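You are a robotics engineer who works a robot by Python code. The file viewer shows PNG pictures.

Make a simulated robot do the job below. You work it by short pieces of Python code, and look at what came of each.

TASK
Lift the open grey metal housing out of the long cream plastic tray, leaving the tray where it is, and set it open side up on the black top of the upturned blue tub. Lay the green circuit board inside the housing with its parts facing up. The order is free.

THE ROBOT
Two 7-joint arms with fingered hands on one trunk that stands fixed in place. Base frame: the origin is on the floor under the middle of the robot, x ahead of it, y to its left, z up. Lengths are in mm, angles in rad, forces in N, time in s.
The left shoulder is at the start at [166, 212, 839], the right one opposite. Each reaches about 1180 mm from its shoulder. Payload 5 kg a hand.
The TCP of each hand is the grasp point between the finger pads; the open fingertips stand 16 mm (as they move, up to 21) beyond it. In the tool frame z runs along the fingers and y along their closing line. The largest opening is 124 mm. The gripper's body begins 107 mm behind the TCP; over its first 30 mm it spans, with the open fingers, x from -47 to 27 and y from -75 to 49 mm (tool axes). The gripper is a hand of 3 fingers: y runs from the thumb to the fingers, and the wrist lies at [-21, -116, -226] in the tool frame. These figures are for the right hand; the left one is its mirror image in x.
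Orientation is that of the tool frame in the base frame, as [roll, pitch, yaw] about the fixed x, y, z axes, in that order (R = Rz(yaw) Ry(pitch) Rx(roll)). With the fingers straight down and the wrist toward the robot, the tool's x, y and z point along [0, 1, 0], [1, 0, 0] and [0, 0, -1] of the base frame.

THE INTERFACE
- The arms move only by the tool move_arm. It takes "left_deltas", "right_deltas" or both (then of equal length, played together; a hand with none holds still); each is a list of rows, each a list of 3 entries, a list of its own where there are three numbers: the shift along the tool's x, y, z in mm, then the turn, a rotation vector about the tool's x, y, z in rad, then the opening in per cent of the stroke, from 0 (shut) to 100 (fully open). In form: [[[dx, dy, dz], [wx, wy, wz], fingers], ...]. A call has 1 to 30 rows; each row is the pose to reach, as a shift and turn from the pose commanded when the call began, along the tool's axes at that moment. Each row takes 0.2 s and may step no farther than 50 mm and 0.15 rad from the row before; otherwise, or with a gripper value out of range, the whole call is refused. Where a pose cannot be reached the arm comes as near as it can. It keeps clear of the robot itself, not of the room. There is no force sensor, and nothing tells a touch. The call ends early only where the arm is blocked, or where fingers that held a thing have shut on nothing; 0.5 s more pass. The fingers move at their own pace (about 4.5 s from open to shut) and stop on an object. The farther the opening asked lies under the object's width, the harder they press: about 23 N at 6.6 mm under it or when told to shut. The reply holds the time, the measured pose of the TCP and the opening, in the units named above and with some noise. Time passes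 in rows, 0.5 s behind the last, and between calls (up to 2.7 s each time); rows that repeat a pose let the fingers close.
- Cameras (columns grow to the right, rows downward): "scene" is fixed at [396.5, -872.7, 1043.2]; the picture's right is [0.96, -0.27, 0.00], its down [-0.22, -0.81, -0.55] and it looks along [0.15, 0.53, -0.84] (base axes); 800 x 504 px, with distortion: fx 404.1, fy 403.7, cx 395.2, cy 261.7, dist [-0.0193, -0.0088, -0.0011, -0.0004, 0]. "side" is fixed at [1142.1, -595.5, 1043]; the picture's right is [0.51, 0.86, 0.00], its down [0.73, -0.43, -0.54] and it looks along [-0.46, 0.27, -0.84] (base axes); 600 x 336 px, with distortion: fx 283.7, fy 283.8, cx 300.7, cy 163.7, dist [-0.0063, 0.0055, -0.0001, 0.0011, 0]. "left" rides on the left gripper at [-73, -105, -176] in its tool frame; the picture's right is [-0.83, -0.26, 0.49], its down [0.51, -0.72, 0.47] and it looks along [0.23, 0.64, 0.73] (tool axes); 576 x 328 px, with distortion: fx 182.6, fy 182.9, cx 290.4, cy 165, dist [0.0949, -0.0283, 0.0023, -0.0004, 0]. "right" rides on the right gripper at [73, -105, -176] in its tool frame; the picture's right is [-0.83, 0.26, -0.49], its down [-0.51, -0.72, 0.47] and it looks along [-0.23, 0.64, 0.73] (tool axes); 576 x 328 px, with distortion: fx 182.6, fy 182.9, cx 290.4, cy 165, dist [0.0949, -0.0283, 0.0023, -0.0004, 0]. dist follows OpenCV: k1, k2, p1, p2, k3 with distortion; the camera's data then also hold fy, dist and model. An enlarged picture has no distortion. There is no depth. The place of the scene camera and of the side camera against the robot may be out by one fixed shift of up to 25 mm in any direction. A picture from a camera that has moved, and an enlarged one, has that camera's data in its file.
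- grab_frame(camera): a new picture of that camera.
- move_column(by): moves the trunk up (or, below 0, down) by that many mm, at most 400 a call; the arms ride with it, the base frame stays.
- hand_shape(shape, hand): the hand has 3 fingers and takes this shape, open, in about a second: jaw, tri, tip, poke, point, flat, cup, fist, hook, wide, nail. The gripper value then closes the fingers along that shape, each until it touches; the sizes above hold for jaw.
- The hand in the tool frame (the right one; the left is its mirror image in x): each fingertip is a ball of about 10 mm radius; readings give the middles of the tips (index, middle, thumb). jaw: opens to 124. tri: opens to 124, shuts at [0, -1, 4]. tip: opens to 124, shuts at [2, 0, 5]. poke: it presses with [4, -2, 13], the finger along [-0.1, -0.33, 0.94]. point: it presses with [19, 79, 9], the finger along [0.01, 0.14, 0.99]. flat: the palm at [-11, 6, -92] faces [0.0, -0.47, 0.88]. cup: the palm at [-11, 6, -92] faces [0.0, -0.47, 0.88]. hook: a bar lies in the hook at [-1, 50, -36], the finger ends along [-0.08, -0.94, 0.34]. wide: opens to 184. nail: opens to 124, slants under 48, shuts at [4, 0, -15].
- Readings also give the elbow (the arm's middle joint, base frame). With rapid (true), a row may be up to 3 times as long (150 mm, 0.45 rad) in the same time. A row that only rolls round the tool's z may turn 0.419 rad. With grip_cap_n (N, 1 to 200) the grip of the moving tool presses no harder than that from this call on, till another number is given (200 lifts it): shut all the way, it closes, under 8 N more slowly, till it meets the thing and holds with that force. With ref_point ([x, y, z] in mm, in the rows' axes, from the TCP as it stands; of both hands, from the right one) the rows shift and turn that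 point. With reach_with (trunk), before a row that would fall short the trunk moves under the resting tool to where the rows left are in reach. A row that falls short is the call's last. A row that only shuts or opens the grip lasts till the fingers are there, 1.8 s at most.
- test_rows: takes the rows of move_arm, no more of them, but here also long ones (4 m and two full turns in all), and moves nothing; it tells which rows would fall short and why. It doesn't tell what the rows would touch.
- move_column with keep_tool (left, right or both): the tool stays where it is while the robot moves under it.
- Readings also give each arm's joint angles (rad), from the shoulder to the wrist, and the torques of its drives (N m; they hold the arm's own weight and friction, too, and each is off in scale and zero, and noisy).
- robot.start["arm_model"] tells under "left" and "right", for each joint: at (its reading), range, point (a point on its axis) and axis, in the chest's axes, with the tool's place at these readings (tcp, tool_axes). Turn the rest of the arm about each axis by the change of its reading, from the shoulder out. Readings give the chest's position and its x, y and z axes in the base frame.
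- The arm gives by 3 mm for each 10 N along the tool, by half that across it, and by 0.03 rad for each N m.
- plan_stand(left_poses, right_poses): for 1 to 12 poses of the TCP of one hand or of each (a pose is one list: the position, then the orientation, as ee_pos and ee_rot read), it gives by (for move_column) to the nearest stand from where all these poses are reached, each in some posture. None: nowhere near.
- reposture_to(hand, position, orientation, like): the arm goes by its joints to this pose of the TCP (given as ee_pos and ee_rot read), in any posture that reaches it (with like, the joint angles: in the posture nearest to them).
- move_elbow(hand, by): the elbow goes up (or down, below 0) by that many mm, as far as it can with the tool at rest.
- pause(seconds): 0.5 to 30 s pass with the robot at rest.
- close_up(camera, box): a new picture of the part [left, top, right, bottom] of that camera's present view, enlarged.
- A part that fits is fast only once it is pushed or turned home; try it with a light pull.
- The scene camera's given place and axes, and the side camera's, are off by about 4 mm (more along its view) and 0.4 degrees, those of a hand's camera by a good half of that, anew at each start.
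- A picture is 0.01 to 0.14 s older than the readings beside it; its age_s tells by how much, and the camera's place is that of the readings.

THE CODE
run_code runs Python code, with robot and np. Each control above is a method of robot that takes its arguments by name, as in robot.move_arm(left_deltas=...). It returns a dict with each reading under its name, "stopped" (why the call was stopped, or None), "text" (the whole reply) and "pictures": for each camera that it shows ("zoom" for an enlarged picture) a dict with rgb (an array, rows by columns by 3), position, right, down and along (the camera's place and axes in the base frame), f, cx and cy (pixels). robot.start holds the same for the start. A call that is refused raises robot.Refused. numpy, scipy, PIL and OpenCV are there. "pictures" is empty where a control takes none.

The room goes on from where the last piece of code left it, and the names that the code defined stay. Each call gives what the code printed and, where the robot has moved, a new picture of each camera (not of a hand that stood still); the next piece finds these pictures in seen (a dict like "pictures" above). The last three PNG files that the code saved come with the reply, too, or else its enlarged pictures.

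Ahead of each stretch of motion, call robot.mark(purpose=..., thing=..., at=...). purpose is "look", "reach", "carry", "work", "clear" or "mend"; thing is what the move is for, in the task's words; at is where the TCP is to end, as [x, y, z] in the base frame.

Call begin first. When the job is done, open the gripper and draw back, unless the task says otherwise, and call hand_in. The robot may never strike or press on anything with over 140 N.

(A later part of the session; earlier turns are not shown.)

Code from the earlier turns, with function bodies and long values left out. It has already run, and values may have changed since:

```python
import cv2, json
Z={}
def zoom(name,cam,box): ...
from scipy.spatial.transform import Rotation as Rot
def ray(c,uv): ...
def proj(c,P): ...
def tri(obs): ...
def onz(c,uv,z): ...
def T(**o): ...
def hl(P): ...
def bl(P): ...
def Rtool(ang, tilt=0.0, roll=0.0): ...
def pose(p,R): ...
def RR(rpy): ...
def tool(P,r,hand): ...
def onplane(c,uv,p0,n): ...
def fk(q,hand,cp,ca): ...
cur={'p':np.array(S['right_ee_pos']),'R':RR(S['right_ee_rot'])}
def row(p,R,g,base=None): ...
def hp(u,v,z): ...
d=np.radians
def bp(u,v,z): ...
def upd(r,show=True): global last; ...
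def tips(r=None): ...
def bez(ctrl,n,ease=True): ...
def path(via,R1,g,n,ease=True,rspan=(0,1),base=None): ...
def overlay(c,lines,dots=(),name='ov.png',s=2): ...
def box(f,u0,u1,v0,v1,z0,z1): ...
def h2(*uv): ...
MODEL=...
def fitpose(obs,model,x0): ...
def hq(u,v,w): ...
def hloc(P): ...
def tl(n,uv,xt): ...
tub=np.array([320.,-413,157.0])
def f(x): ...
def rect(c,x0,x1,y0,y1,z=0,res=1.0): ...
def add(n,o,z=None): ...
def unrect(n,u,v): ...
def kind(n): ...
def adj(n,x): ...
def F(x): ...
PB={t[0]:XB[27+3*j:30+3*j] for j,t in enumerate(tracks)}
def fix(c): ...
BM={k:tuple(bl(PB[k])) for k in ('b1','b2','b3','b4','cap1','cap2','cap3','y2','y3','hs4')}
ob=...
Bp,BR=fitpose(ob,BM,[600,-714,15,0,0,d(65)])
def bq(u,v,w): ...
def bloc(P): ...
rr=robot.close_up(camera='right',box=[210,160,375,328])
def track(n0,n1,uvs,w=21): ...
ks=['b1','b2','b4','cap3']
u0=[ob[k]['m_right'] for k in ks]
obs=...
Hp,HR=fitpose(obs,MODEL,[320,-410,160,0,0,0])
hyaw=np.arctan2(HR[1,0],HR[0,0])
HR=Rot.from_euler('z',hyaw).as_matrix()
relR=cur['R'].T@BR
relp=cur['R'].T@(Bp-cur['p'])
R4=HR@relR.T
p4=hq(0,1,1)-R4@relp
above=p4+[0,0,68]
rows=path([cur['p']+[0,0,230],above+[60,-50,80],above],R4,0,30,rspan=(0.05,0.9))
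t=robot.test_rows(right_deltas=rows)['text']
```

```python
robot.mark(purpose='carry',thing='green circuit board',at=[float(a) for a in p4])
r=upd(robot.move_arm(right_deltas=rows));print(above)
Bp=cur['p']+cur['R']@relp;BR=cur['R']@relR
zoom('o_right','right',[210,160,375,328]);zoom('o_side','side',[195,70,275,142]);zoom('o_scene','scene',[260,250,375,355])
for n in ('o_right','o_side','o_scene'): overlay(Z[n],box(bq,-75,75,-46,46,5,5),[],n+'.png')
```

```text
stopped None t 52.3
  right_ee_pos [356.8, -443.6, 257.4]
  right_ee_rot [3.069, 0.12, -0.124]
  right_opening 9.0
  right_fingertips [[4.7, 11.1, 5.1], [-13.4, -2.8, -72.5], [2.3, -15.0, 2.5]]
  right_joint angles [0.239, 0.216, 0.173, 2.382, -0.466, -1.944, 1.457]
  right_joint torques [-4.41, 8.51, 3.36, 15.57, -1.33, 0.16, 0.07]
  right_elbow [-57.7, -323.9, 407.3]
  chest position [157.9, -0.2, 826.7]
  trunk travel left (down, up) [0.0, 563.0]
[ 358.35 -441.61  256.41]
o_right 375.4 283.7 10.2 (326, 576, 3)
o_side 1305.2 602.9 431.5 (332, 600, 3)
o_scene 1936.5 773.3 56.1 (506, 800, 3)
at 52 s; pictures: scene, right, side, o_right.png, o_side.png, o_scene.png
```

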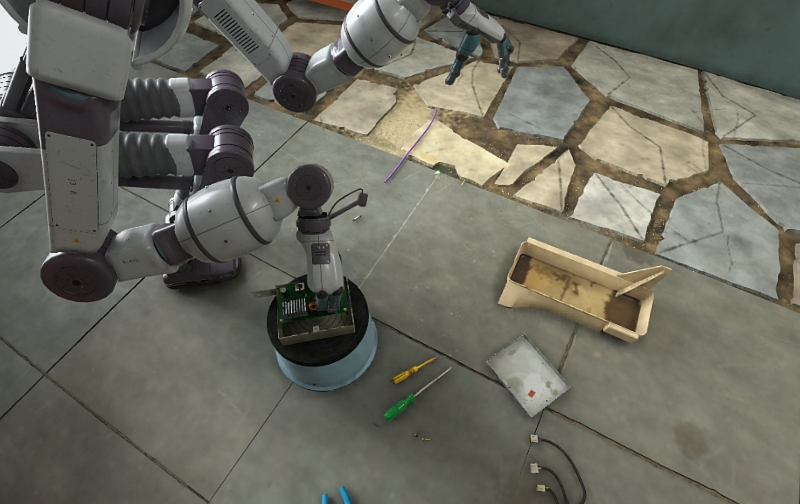

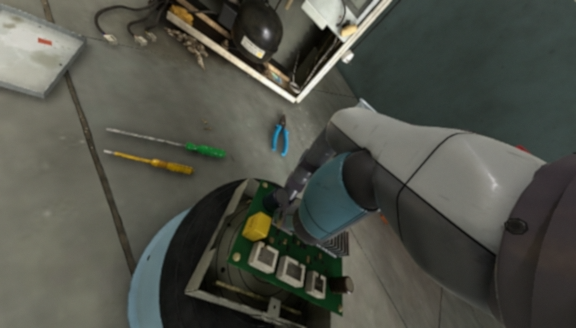

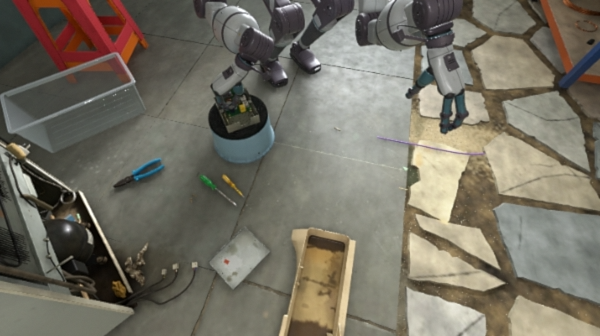

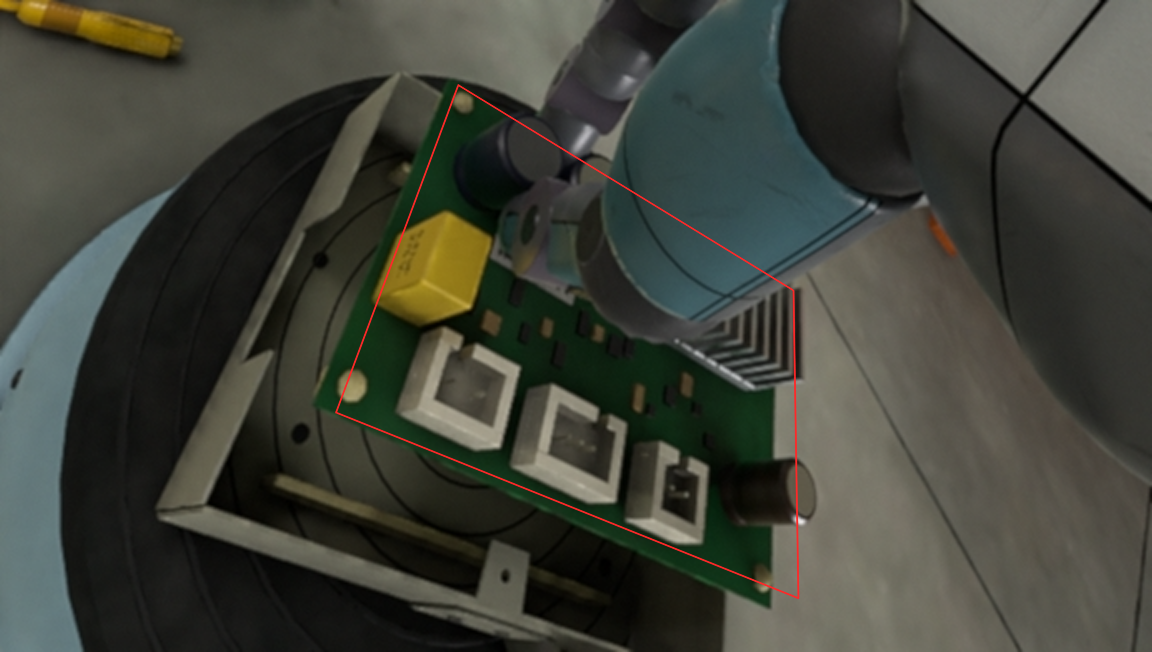

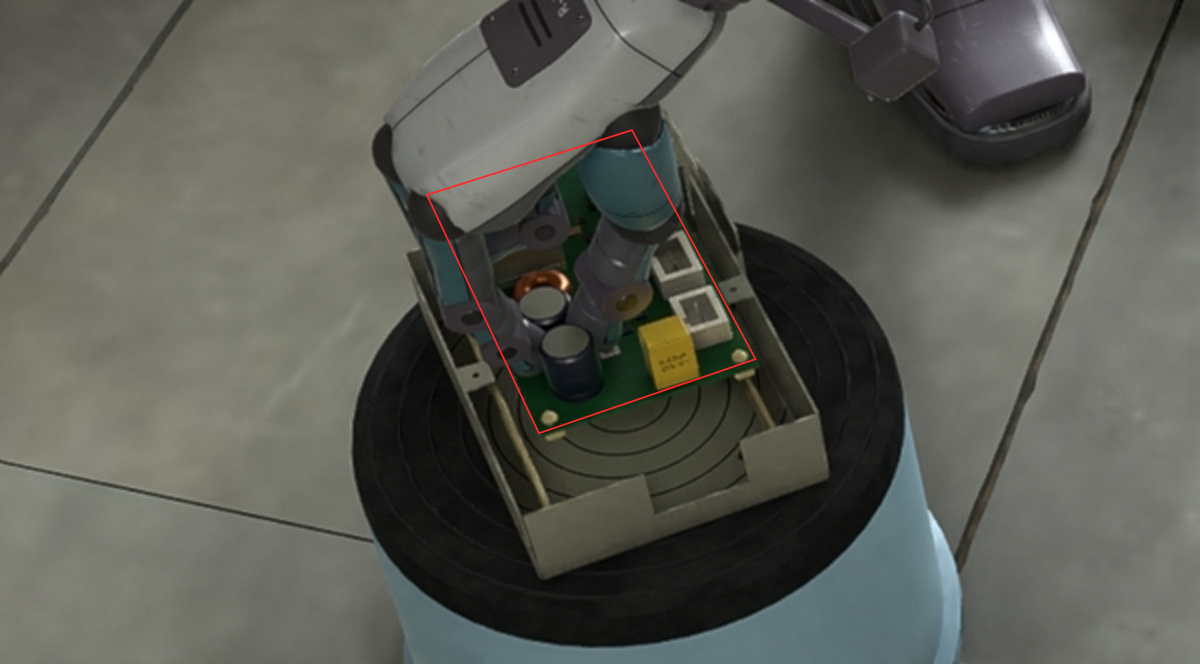

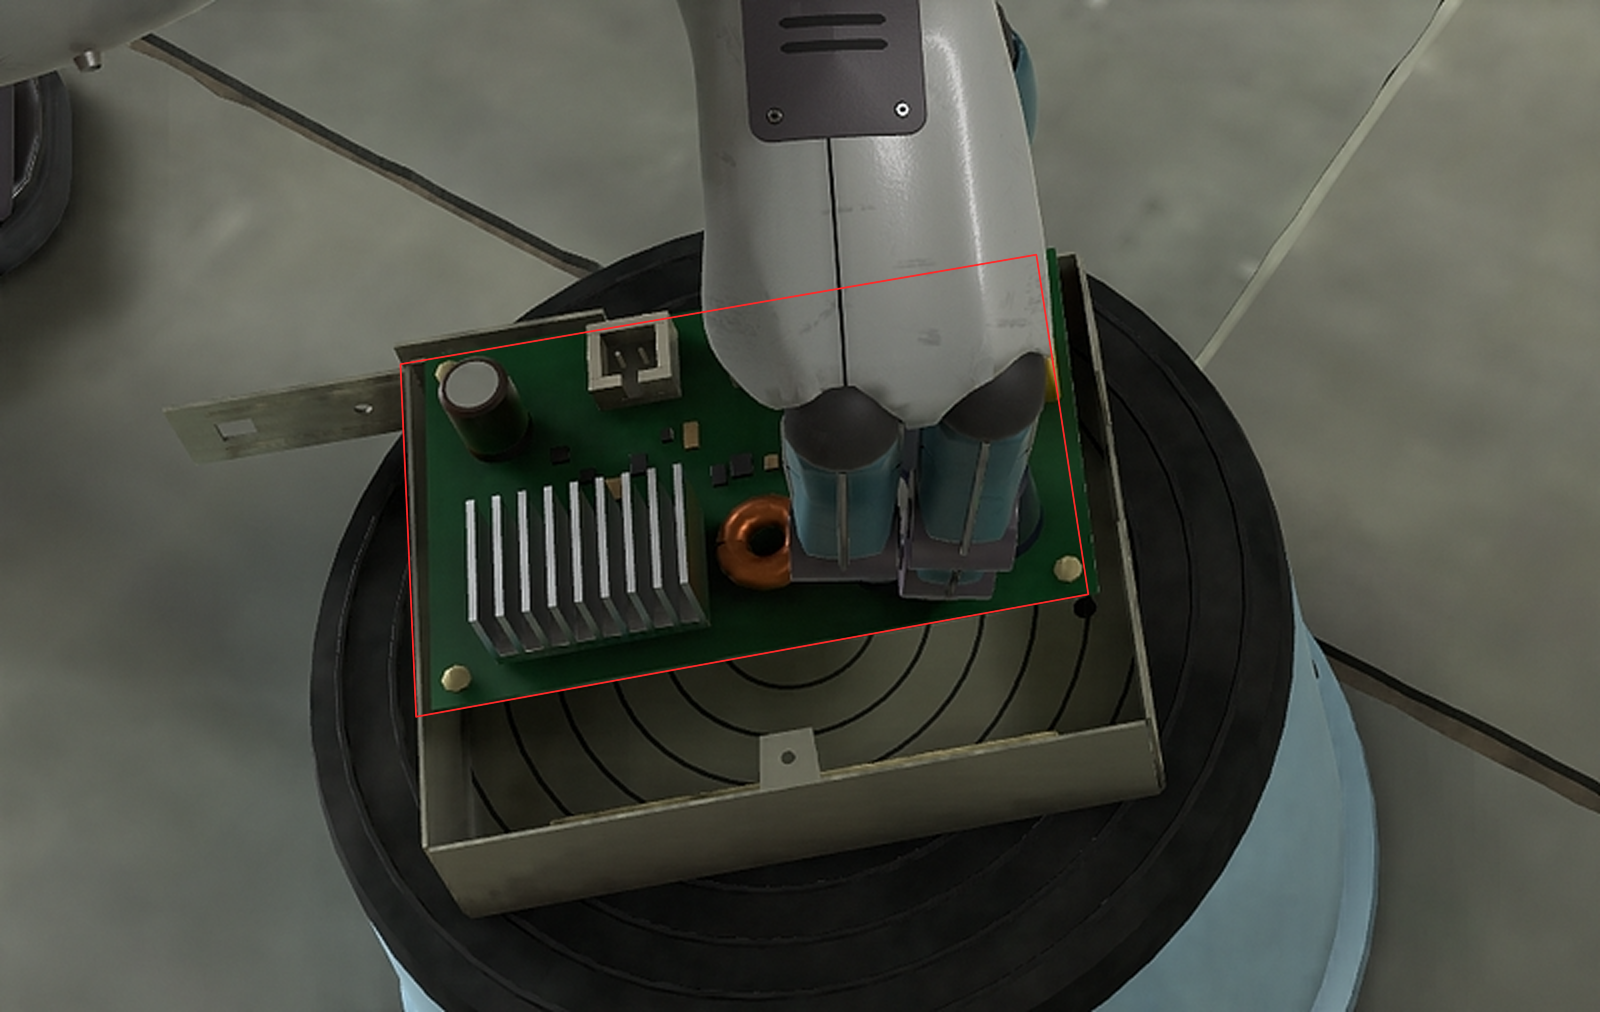

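```python
ob={
 'b1':dict(o_right=h2(352,386),o_side=h2(739,356)),
 'b2':dict(o_right=h2(463,102),o_side=h2(549,417),o_scene=h2(1068,569)),
 'b3':dict(o_scene=h2(456,679)),
 'b4':dict(o_right=h2(764,578)),
 'c1':dict(o_right=h2(314,404),o_scene=h2(1056,248)),
 'c2':dict(o_right=h2(449,78),o_scene=h2(1096,592)),
 'c3':dict(o_scene=h2(430,710)),
 'c4':dict(o_right=h2(771,607)),
 'cap3':dict(o_right=h2(802,490),o_scene=h2(472,384)),
 'cap1':dict(o_side=h2(566,341)),
 'cap2':dict(o_side=h2(544,303)),
}
Bp,BR=fitpose(ob,BM,[320,-414,230,0,0,0])
print('in housing',hloc(Bp),np.degrees(Rot.from_matrix(HR.T@BR).as_euler('xyz')),[hloc(bq(*BM[k])) for k in ('c1','c2','c3','c4')])
print('tips',[bloc(p) for p in tips()])
Bf,BRf=fitpose({k:{n:uv for n,uv in o.items() if 'right' not in n} for k,o in ob.items()},BM,[320,-414,230,0,0,0])
print('fixed only',hloc(Bf),np.degrees(Rot.from_matrix(HR.T@BRf).as_euler('xyz')))
Br,BRr=fitpose({k:{n:uv for n,uv in o.items() if 'right' in n} for k,o in ob.items()},BM,[320,-414,230,0,0,0])
Hr,HRr=fitpose({'B':dict(o_right=h2(158,514)),'C':dict(o_right=h2(399,72)),'T1':dict(o_right=h2(505,576)),'hole1':dict(o_right=h2(605,567)),'hole2':dict(o_right=h2(301,433)),'hole3':dict(o_right=h2(320,260))},MODEL,[320,-414,160,0,0,0])
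print('hand only',HRr.T@(Br-Hr),np.degrees(Rot.from_matrix(HRr.T@BRr).as_euler('xyz')))
for nm,uv,xt in [('idx DIP',(507,354),18),('idx PIP',(470,318),25)]:
    q=tl('o_side',h2(*uv),xt);print(nm,q,bloc(cur['p']+cur['R']@q))
```

```text
fit [ 321.81 -413.87  231.28] [-0.63 -2.36 -5.47] rms 0.5827987542799977
in housing [ 2.29  0.29 67.59] [-0.63 -2.36 -0.86] [array([77.72, 45.21, 75.17]), array([ 76.3 , -46.77,  76.18]), array([-73.56, -44.51,  69.99]), array([-72.13,  47.47,  68.98])]
tips [array([ 42.33, -38.02,  19.16]), array([ 37.29, -19.15,  97.65]), array([ 40.82, -11.76,  20.49])]
fit [ 321.62 -413.46  230.72] [-0.3  -2.98 -5.81] rms 0.41414783310133896
fixed only [ 2.06  0.69 67.02] [-0.3  -2.98 -1.2 ]
fit [ 322.8  -413.62  231.82] [-0.41 -2.32 -5.36] rms 0.17325156172717518
fit [ 320.86 -413.67  165.51] [-1.73  0.86 -4.47] rms 2.805566559158075
hand only [ 0.95 -1.81 66.31] [ 1.34 -3.15 -0.98]
idx DIP [ 18.    21.5  -12.56] [ 58.14 -47.72  35.05]
idx PIP [ 25.    33.53 -46.99] [ 70.43 -57.91  68.59]
at 52 s; pictures: none, as the robot has not moved
```

```python
relR=cur['R'].T@BR;relp=cur['R'].T@(Bp-cur['p'])
R4=HR@relR.T;p4=hq(0,0.5,1)-R4@relp
p5=p4+[0,0,19]
rows=path([p4+[0,0,50],p5],R4,0,10,rspan=(0,0.45))
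t=robot.test_rows(right_deltas=rows+[row(p4,R4,0)])['text'];print(t)
if t.startswith('every'):
    robot.mark(purpose='carry',thing='green circuit board',at=[float(a) for a in p4])
    r=upd(robot.move_arm(right_deltas=rows));print(p5)
    Bp=cur['p']+cur['R']@relp;BR=cur['R']@relR
    zoom('s_right','right',[210,160,375,328]);zoom('s_side','side',[205,80,272,142]);zoom('s_scene','scene',[265,265,370,355])
    for n in ('s_right','s_side','s_scene'): overlay(Z[n],[],[],n+'.png')
```

```text
every row is in reach
right fingertips at the last pose, as now bent (base frame): [[359.0, -453.0, 185.0], [356.0, -434.0, 262.0], [359.0, -427.0, 185.0]]
stopped None t 54.5
  right_ee_pos [356.9, -441.2, 208.3]
  right_ee_rot [3.083, 0.162, -0.111]
  right_opening 9.0
  right_fingertips [[4.7, 11.1, 5.1], [-13.4, -2.8, -72.5], [3.6, -15.1, 2.9]]
  right_joint angles [0.246, 0.206, 0.15, 2.272, -0.459, -1.88, 1.482]
  right_joint torques [-3.76, 8.51, 3.29, 15.97, -1.41, 0.02, 0.06]
  right_elbow [-58.0, -314.3, 402.3]
  chest position [158.0, -0.3, 827.0]
  trunk travel left (down, up) [0.0, 563.0]
[ 356.   -443.03  207.95]
s_right 375.4 283.7 10.2 (326, 576, 3)
s_side 1515.2 632.7 447.5 (332, 600, 3)
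s_scene 2259.2 835.7 -18.7 (506, 800, 3)
at 55 s; pictures: scene, right, side, s_right.png, s_side.png, s_scene.png
```

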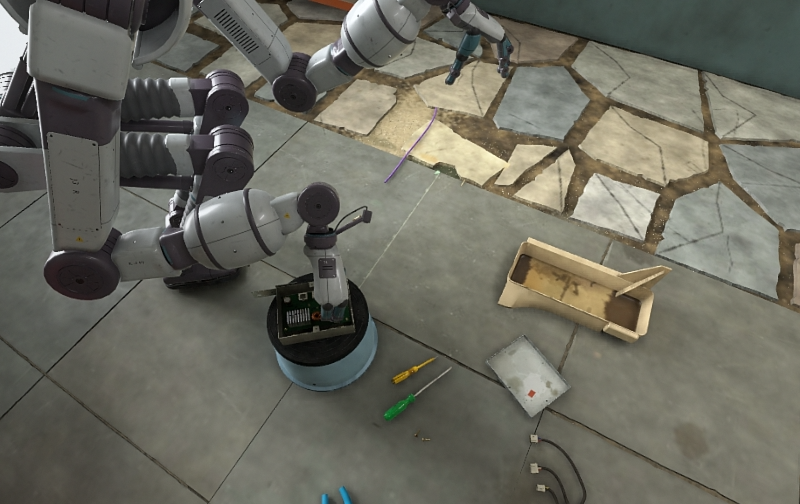

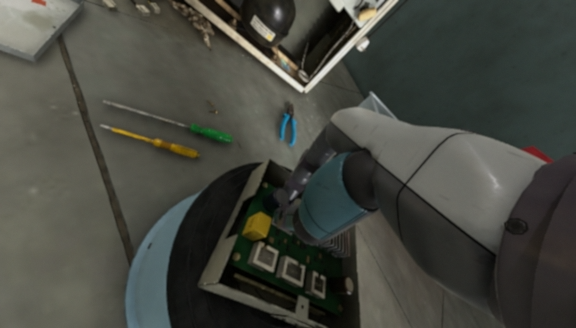

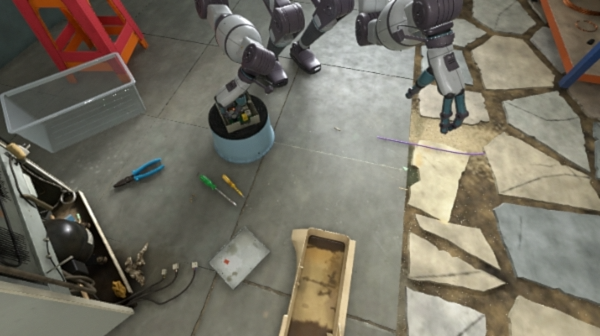

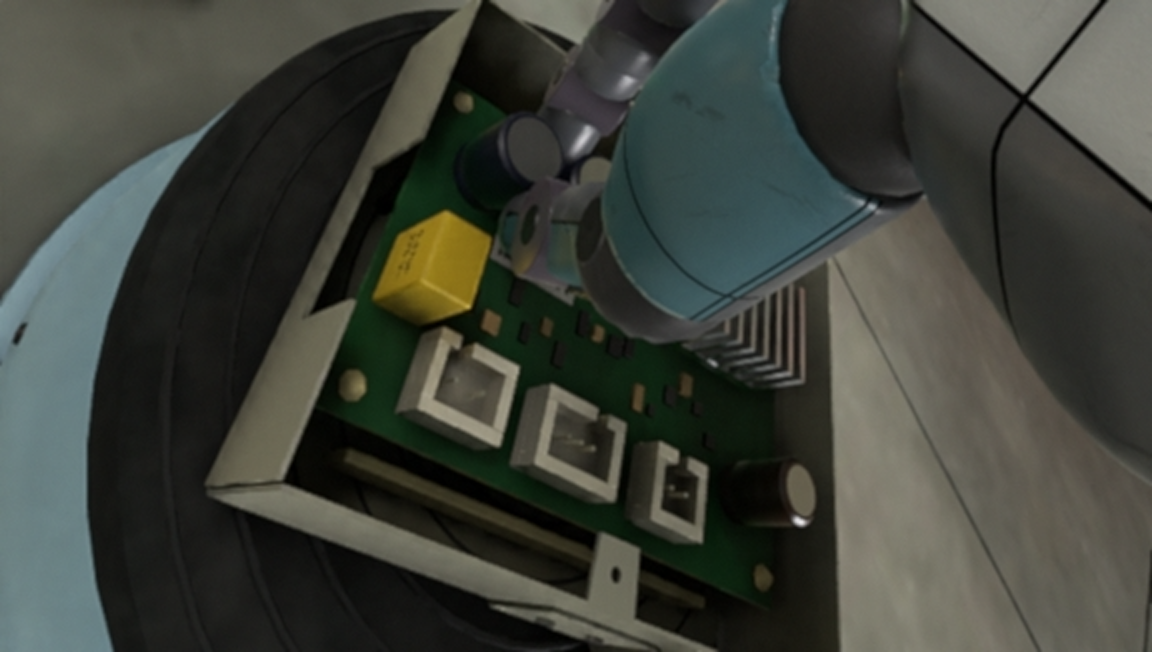

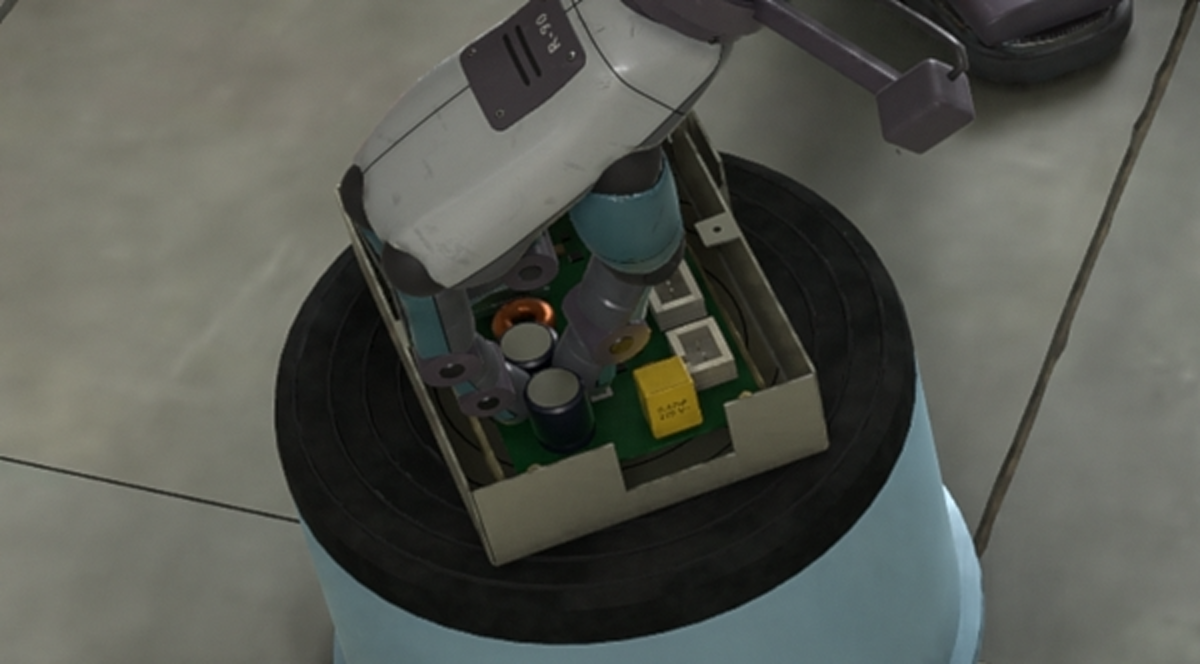

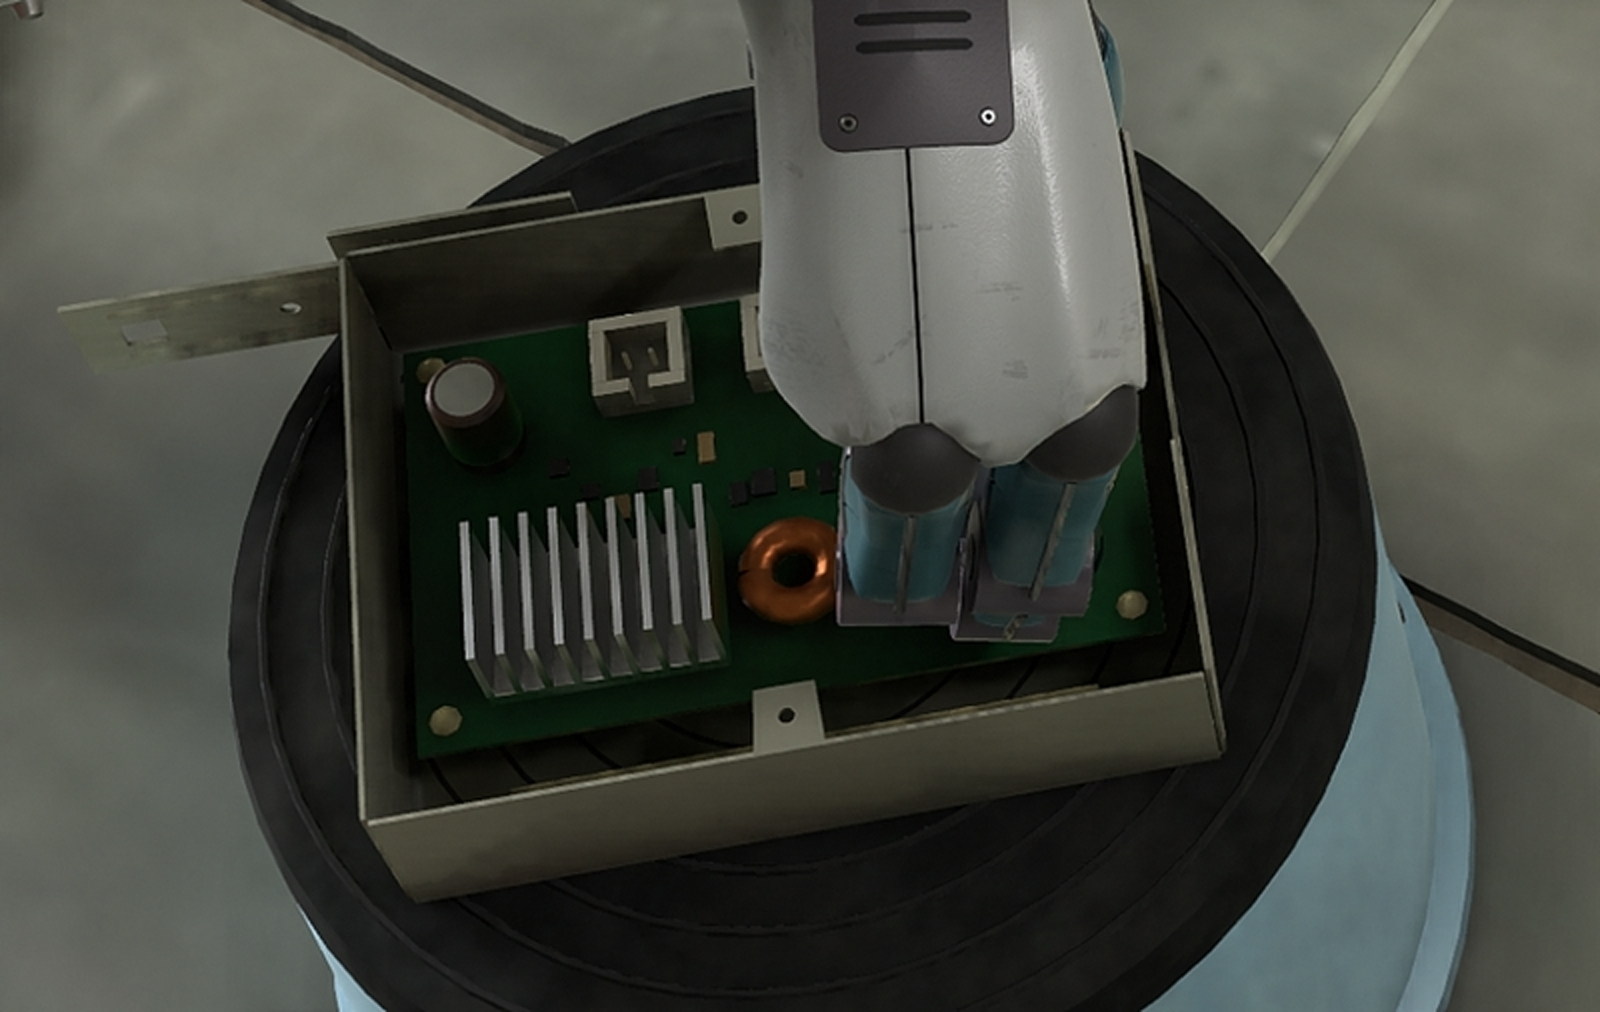

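```python
ob={
 'b2':dict(s_scene=h2(1132,605)),
 'b3':dict(s_scene=h2(445,721)),
 'c2':dict(s_scene=h2(1165,632)),
 'c3':dict(s_scene=h2(417,758)),
 'c4':dict(s_scene=h2(403,353)),
 'cap3':dict(s_scene=h2(464,389)),
 'cap1':dict(s_side=h2(554,387)),
 'cap2':dict(s_side=h2(527,343)),
}
Bf,BRf=fitpose(ob,BM,[320,-414,185,0,0,0])
print('fixed only',hloc(Bf),np.degrees(Rot.from_matrix(HR.T@BRf).as_euler('xyz')))
for k,uv in {'b1':(353,386),'b2':(463,102),'b4':(763,578),'c4':(770,607),'cap3':(801,490),'cap1':(535,148)}.items(): ob.setdefault(k,{})['s_right']=h2(*uv)
Bp,BR=fitpose(ob,BM,[320,-414,185,0,0,0])
print('all',hloc(Bp),np.degrees(Rot.from_matrix(HR.T@BR).as_euler('xyz')),[hloc(bq(*BM[k])) for k in ('c1','c2','c3','c4')])
print('rail in hand cam',[hloc(onz(fix(Z['s_right']),h2(*uv),Hp[2]+13.4)) for uv in ((348,455),(703,602))],'T1',hloc(onz(fix(Z['s_right']),h2(616,575),Hp[2]+42)))
```

```text
fit [ 319.64 -412.43  183.06] [ 0.7  -0.17 -5.16] rms 0.4308963228803779
fixed only [ 0.01  1.55 19.36] [ 0.7  -0.17 -0.55]
fit [ 319.99 -413.45  183.67] [-0.39  0.2  -5.07] rms 0.6087211423362117
all [ 0.44  0.57 19.97] [-0.39  0.2  -0.46] [array([75.81, 46.  , 24.39]), array([ 75.09, -45.99,  25.02]), array([-74.91, -44.8 ,  25.54]), array([-74.18,  47.19,  24.92])]
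rail in hand cam [array([59.85, 49.9 , 13.4 ]), array([-58.78,  49.71,  13.4 ])] T1 [ 0.71 56.93 42.  ]
at 55 s; pictures: none, as the robot has not moved
```

```python
p6=cur['p']+HR@[0,-0.7,-19.0];R6=Rot.from_euler('z',d(0.45)).as_matrix()@cur['R']
robot.mark(purpose='carry',thing='green circuit board',at=[float(a) for a in p6])
r=upd(robot.move_arm(right_deltas=path([p6],R6,0,6)));print(p6)
zoom('u_right','right',[210,160,375,328]);zoom('u_side','side',[205,80,272,142]);zoom('u_scene','scene',[265,265,370,355])
ob2={}
for cam in ('right','side','scene'):
    ks=[k for k in ob if 's_'+cam in ob[k] and k[0:2] not in ('c2','c3','c4')]
    for k,uv in zip(ks,track('s_'+cam,'u_'+cam,[ob[k]['s_'+cam] for k in ks],25)): ob2.setdefault(k,{})['u_'+cam]=tuple(uv)
Bp,BR=fitpose(ob2,BM,[320,-414,165,0,0,0]);print(hloc(Bp),np.degrees(Rot.from_matrix(HR.T@BR).as_euler('xyz')))
for n in ('u_right','u_side','u_scene'): overlay(Z[n],[],[],n+'.png')
```

```text
stopped None t 55.9
  right_ee_pos [356.2, -442.4, 191.3]
  right_ee_rot [3.08, 0.161, -0.105]
  right_opening 9.6
  right_fingertips [[4.7, 11.1, 5.1], [-13.4, -2.8, -72.5], [2.0, -15.1, 3.6]]
  right_joint angles [0.241, 0.201, 0.145, 2.238, -0.466, -1.838, 1.494]
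  right_joint torques [-5.31, 7.64, 2.6, 12.39, -0.38, 0.53, 0.05]
  right_elbow [-55.5, -312.5, 403.4]
  chest position [156.5, 0.4, 827.9]
  trunk travel left (down, up) [0.0, 563.0]
[ 356.84 -441.9   189.3 ]
u_right 375.4 283.7 10.2 (326, 576, 3)
u_side 1515.2 632.7 447.5 (332, 600, 3)
u_scene 2259.2 835.7 -18.7 (506, 800, 3)
fit [ 319.5  -415.29  169.68] [-0.77  0.29 -4.44] rms 4.400306603291072
[ 0.1  -1.31  5.98] [-0.77  0.29  0.17]
at 56 s; pictures: scene, right, side, u_right.png, u_side.png, u_scene.png
```

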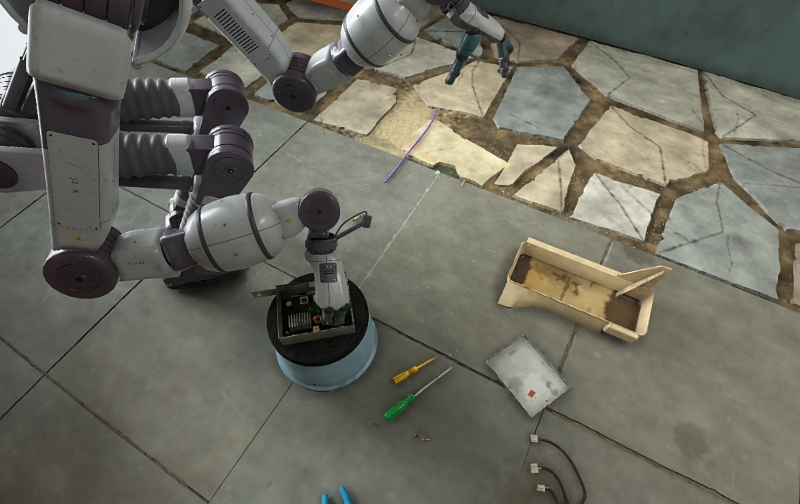

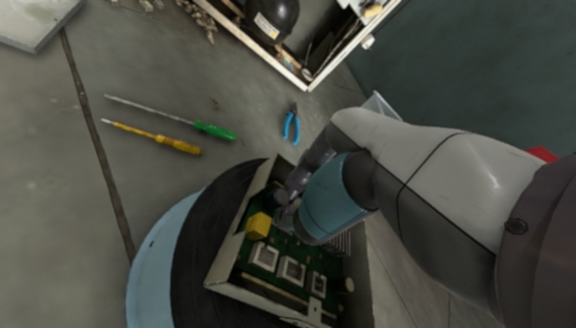

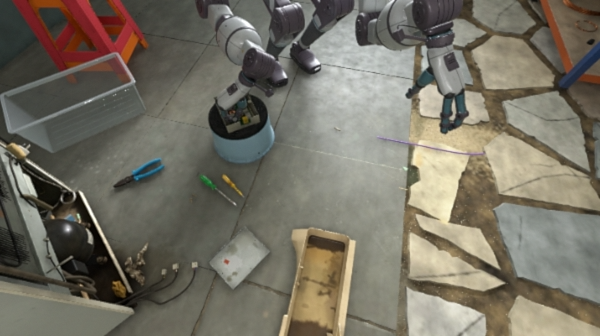

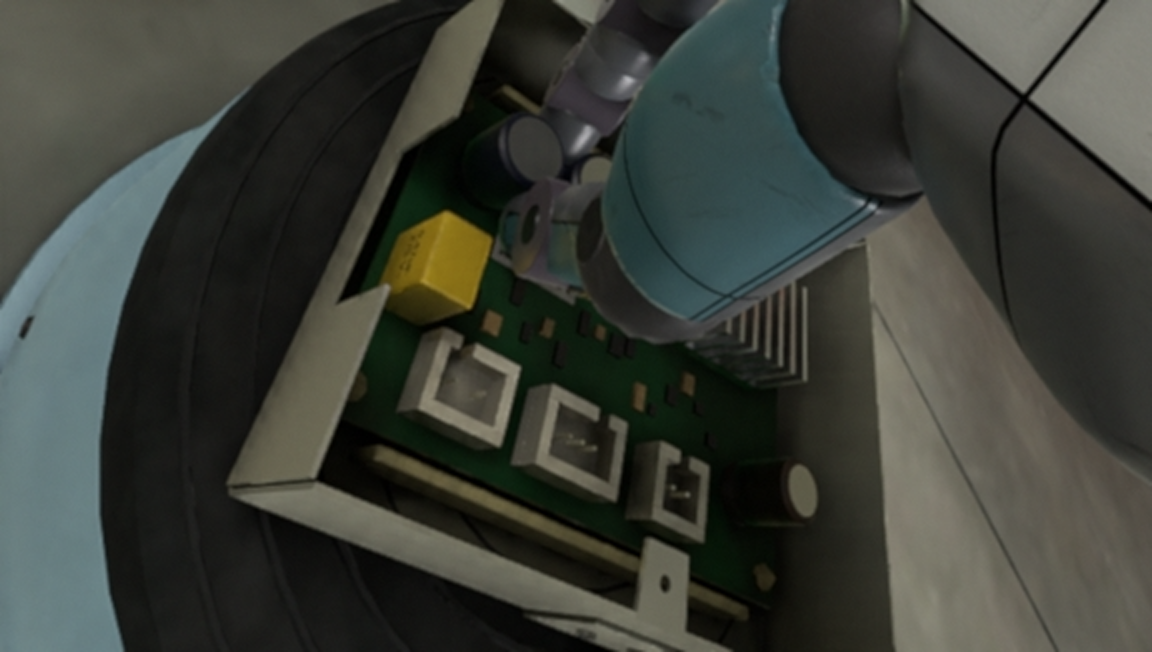

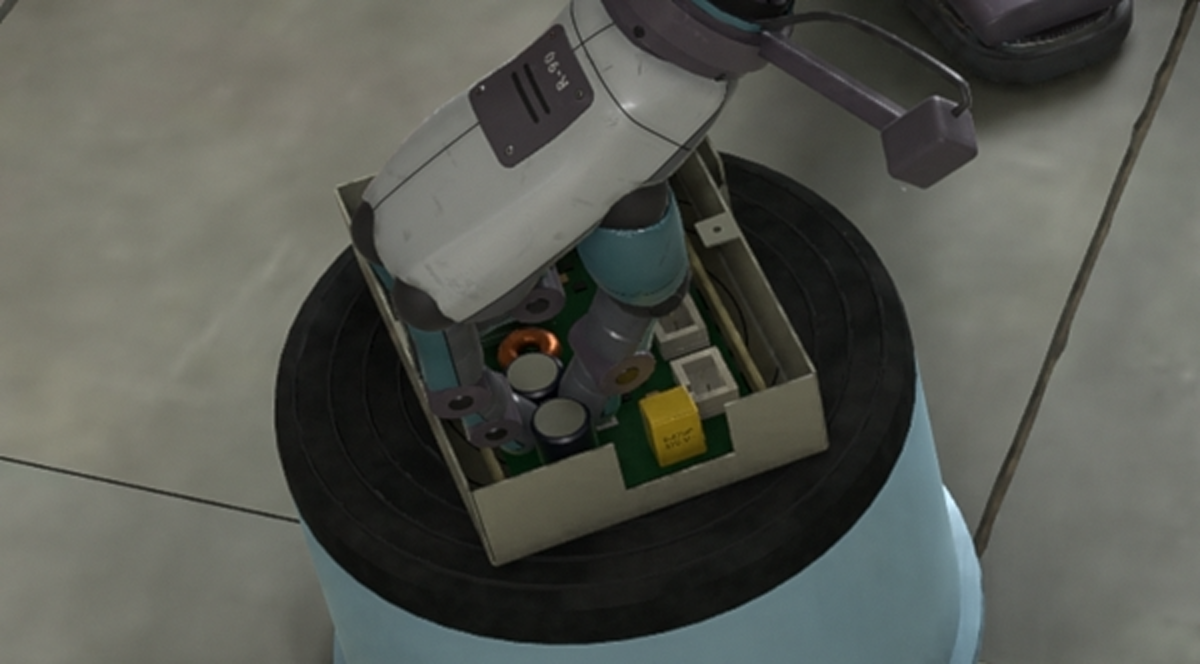

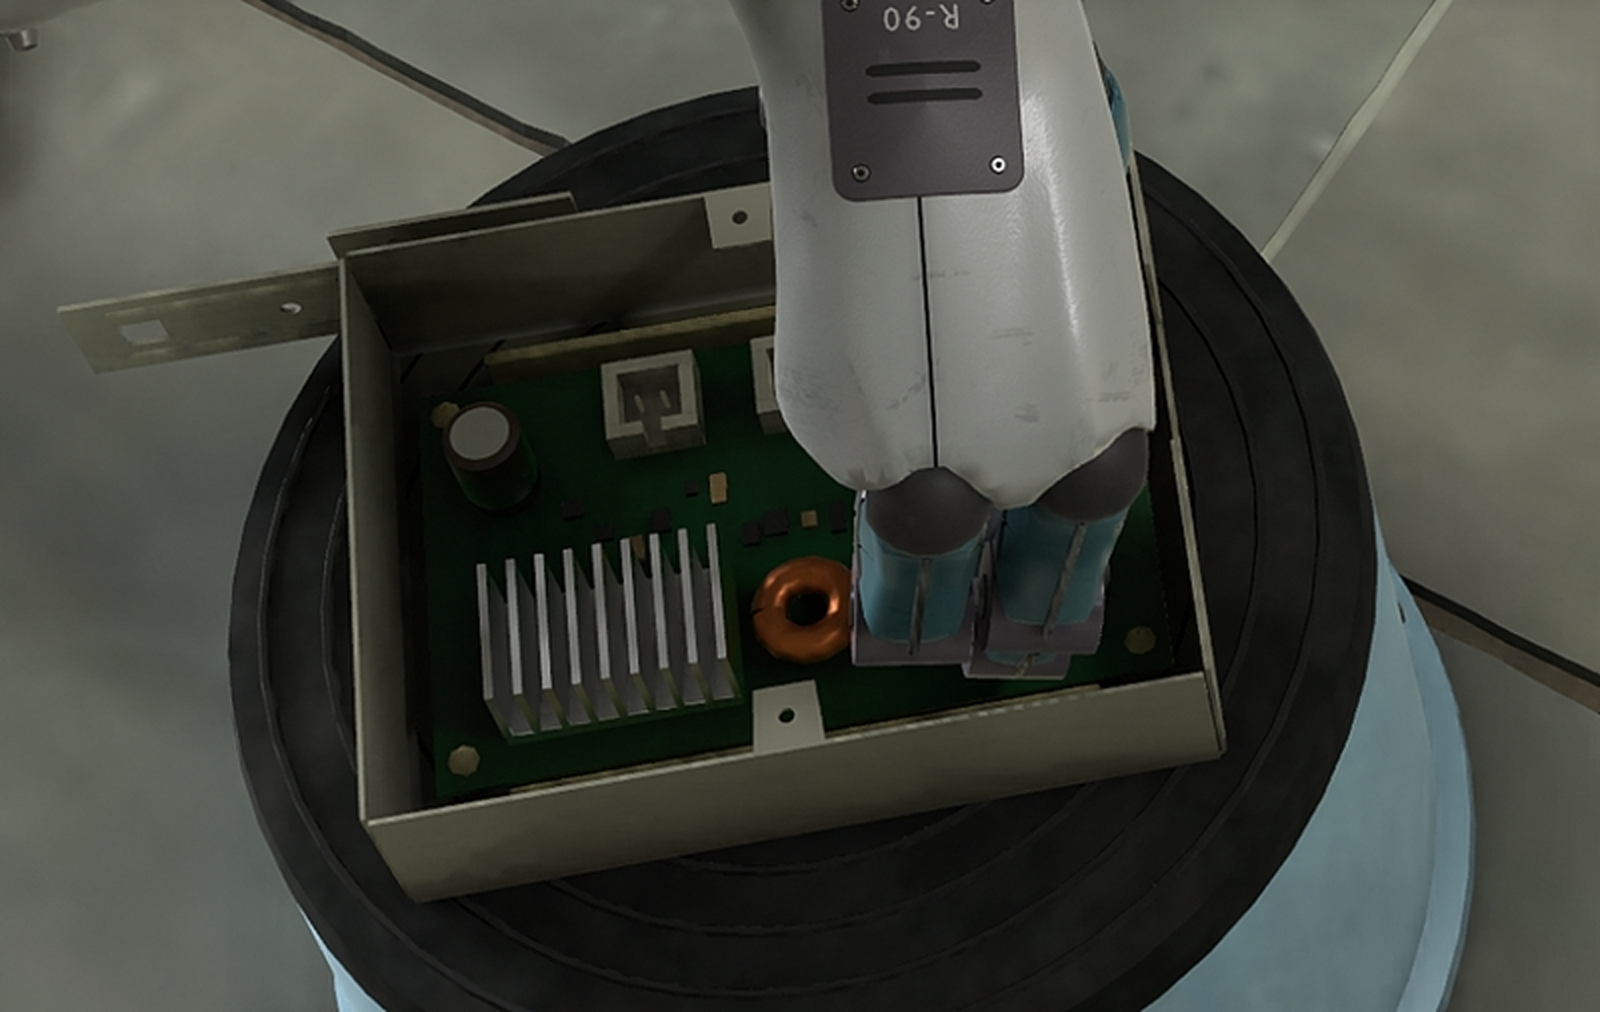

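```python
end=np.array([420.,-520,350]);Re=Rtool(d(-65))
robot.mark(purpose='clear',thing='green circuit board',at=end.tolist())
p7=cur['p']+HR@[0,0.5,1.0]
rows2=path([p7+[0,0,70],p7+[0,0,130],end],Re,15,16,rspan=(0.25,1))
for rw in rows2:
    p=cur['p']+cur['R']@rw[0]
    if p[2]>245: rw[2]=100.0
    print(p-cur['p'],rw[2])
rows=[row(cur['p'],cur['R'],15)]+rows2
t=robot.test_rows(right_deltas=rows)['text'];print(t)
if t.startswith('every'):
    r=upd(robot.move_arm(right_deltas=rows[:1]))
    if r['right_opening']>15:
        r=upd(robot.move_arm(right_deltas=rows2))
    zoom('v_side','side',[205,80,272,142]);zoom('v_scene','scene',[265,265,370,355]);zoom('v_tray','scene',[485,220,685,360])
```

```text
[0.   0.02 2.35] 15.0
[0.01 0.05 8.99] 15.0
[ 0.06  0.06 19.32] 15.0
[ 0.27 -0.11 32.7 ] 15.0
[ 0.88 -0.77 48.52] 15.0
[ 2.33 -2.47 66.05] 100.0
[ 5.23 -5.95 84.4 ] 100.0
[ 10.16 -11.95 102.28] 100.0
[ 17.29 -20.65 118.19] 100.0
[ 26.01 -31.33 131.09] 100.0
[ 35.33 -42.73 140.85] 100.0
[ 44.29 -53.7  147.93] 100.0
[ 52.15 -63.33 152.89] 100.0
[ 58.34 -70.91 156.17] 100.0
[ 62.37 -75.85 158.07] 100.0
[ 63.8 -77.6 158.7] 100.0
every row is in reach
right fingertips at the last pose, as now bent (base frame): [[430.0, -528.0, 343.0], [408.0, -523.0, 420.0], [416.0, -506.0, 345.0]]
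stopped None t 57.4
  right_ee_pos [358.0, -442.9, 191.4]
  right_ee_rot [3.084, 0.16, -0.102]
  right_opening 20.0
  right_fingertips [[3.1, 15.1, 3.7], [-13.0, -4.7, -61.7], [1.0, -18.0, 2.9]]
  right_joint angles [0.243, 0.201, 0.145, 2.238, -0.463, -1.838, 1.494]
  right_joint torques [-6.92, 8.47, 3.14, 12.31, -1.07, -0.7, -0.11]
  right_elbow [-55.5, -312.5, 403.4]
  chest position [156.6, 0.4, 827.8]
  trunk travel left (down, up) [0.0, 563.0]
stopped None t 61.0
  right_ee_pos [419.9, -520.7, 347.4]
  right_ee_rot [-3.14, 0.005, 0.436]
  right_opening 113.9
  right_fingertips [[0.6, 69.3, 4.4], [-12.1, -3.7, -57.5], [1.0, -72.0, 2.7]]
  right_joint angles [0.162, 0.401, 0.52, 2.478, 0.068, -1.616, 1.044]
  right_joint torques [-5.59, 13.76, 7.11, 13.58, -0.89, 0.83, -0.02]
  right_elbow [-78.1, -415.8, 451.1]
  chest position [156.8, 0.1, 827.5]
  trunk travel left (down, up) [0.0, 563.0]
v_side 1515.2 632.7 447.5 (332, 600, 3)
v_scene 2259.2 835.7 -18.7 (506, 800, 3)
v_tray 1435.7 -282.8 149.3 (506, 800, 3)
at 61 s; pictures: scene, right, side, 204_zoom.png, 205_zoom.png, 206_zoom.png
```

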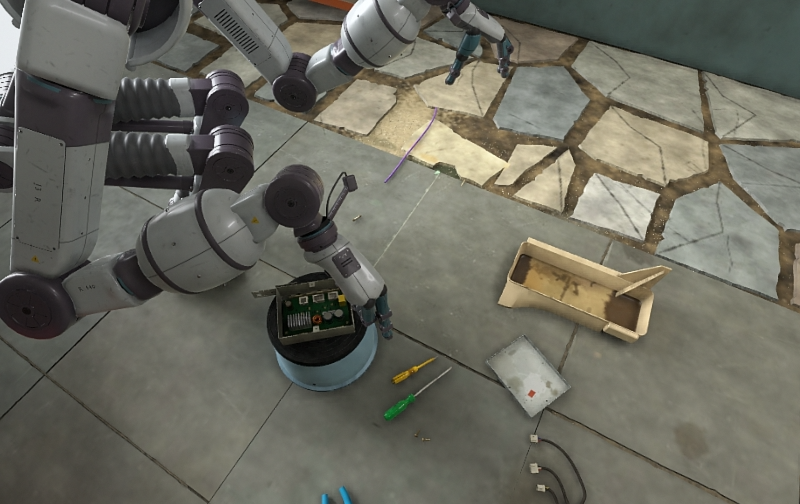

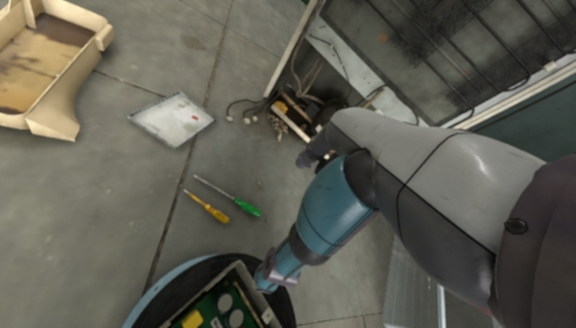

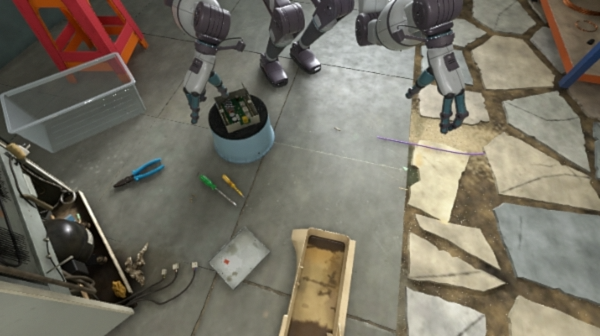

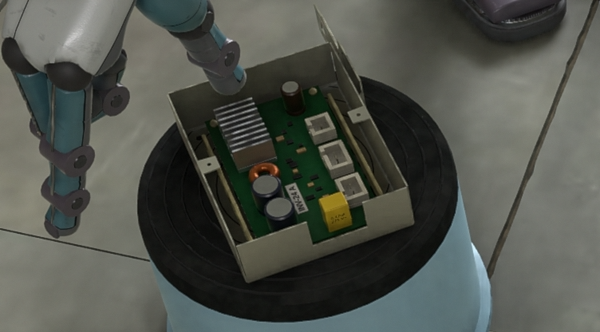

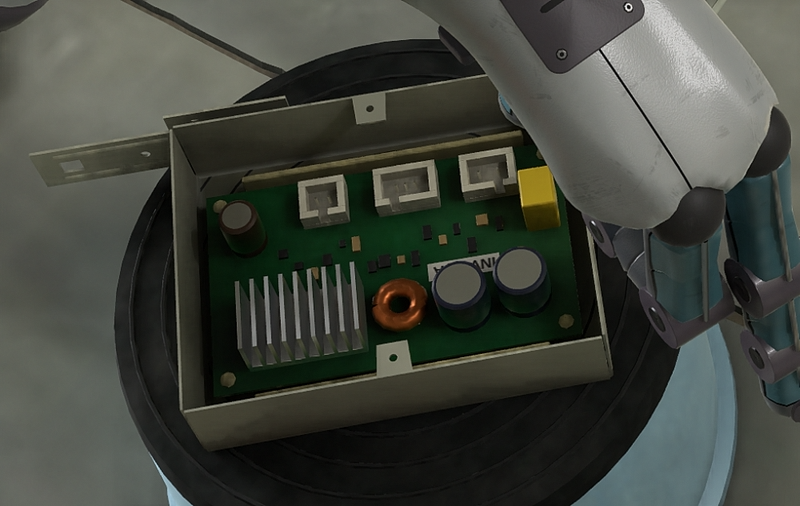

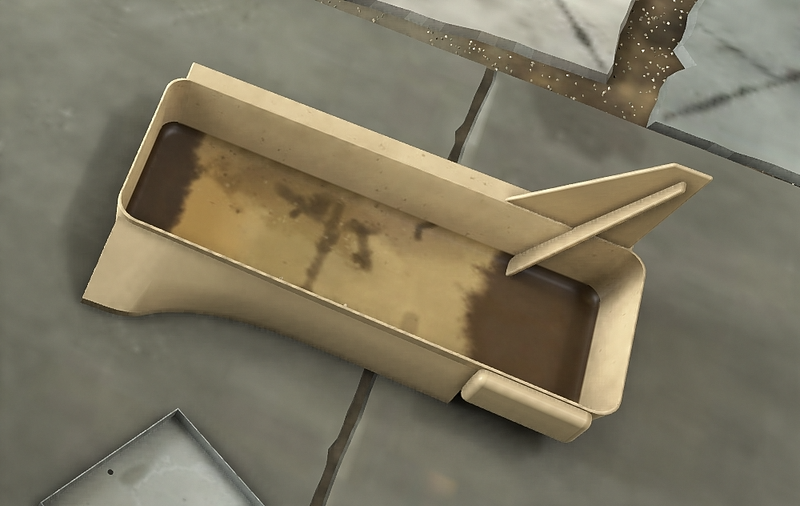

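```python
ob={'b2':dict(v_scene=(565.5,321)),'b3':dict(v_scene=(228,380),v_side=(213,124)),'b4':dict(v_side=(313,92)),'cap1':dict(v_scene=(521,269),v_side=(279,207)),'cap2':dict(v_scene=(459,284),v_side=(266,184)),'cap3':dict(v_scene=(237,216),v_side=(291,87))}
Bp,BR=fitpose(ob,BM,[320,-414,165,0,0,0]);print(hloc(Bp),np.degrees(Rot.from_matrix(HR.T@BR).as_euler('xyz')))
c=fix(Z['v_tray'])
for a,b,z in (((193,69),(194,63),52),((75,304),(82,298),2),((711,195),(712,177),146)):
    dd=onz(c,b,z)-onz(c,a,z);print(dd,np.linalg.norm(dd))
```

```text
fit [ 318.27 -413.87  167.49] [-0.56 -0.34 -4.89] rms 0.5128857700940332
[-1.25  0.01  3.8 ] [-0.56 -0.34 -0.28]
[ 3.64  5.57 -0.  ] 6.651985101973641
[7.57 3.47 0.  ] 8.324431091138623
[10.49 13.01  0.  ] 16.71776188085037
at 61 s; pictures: none, as the robot has not moved
```

Request:
hand_in()

```text
Handed in.
```

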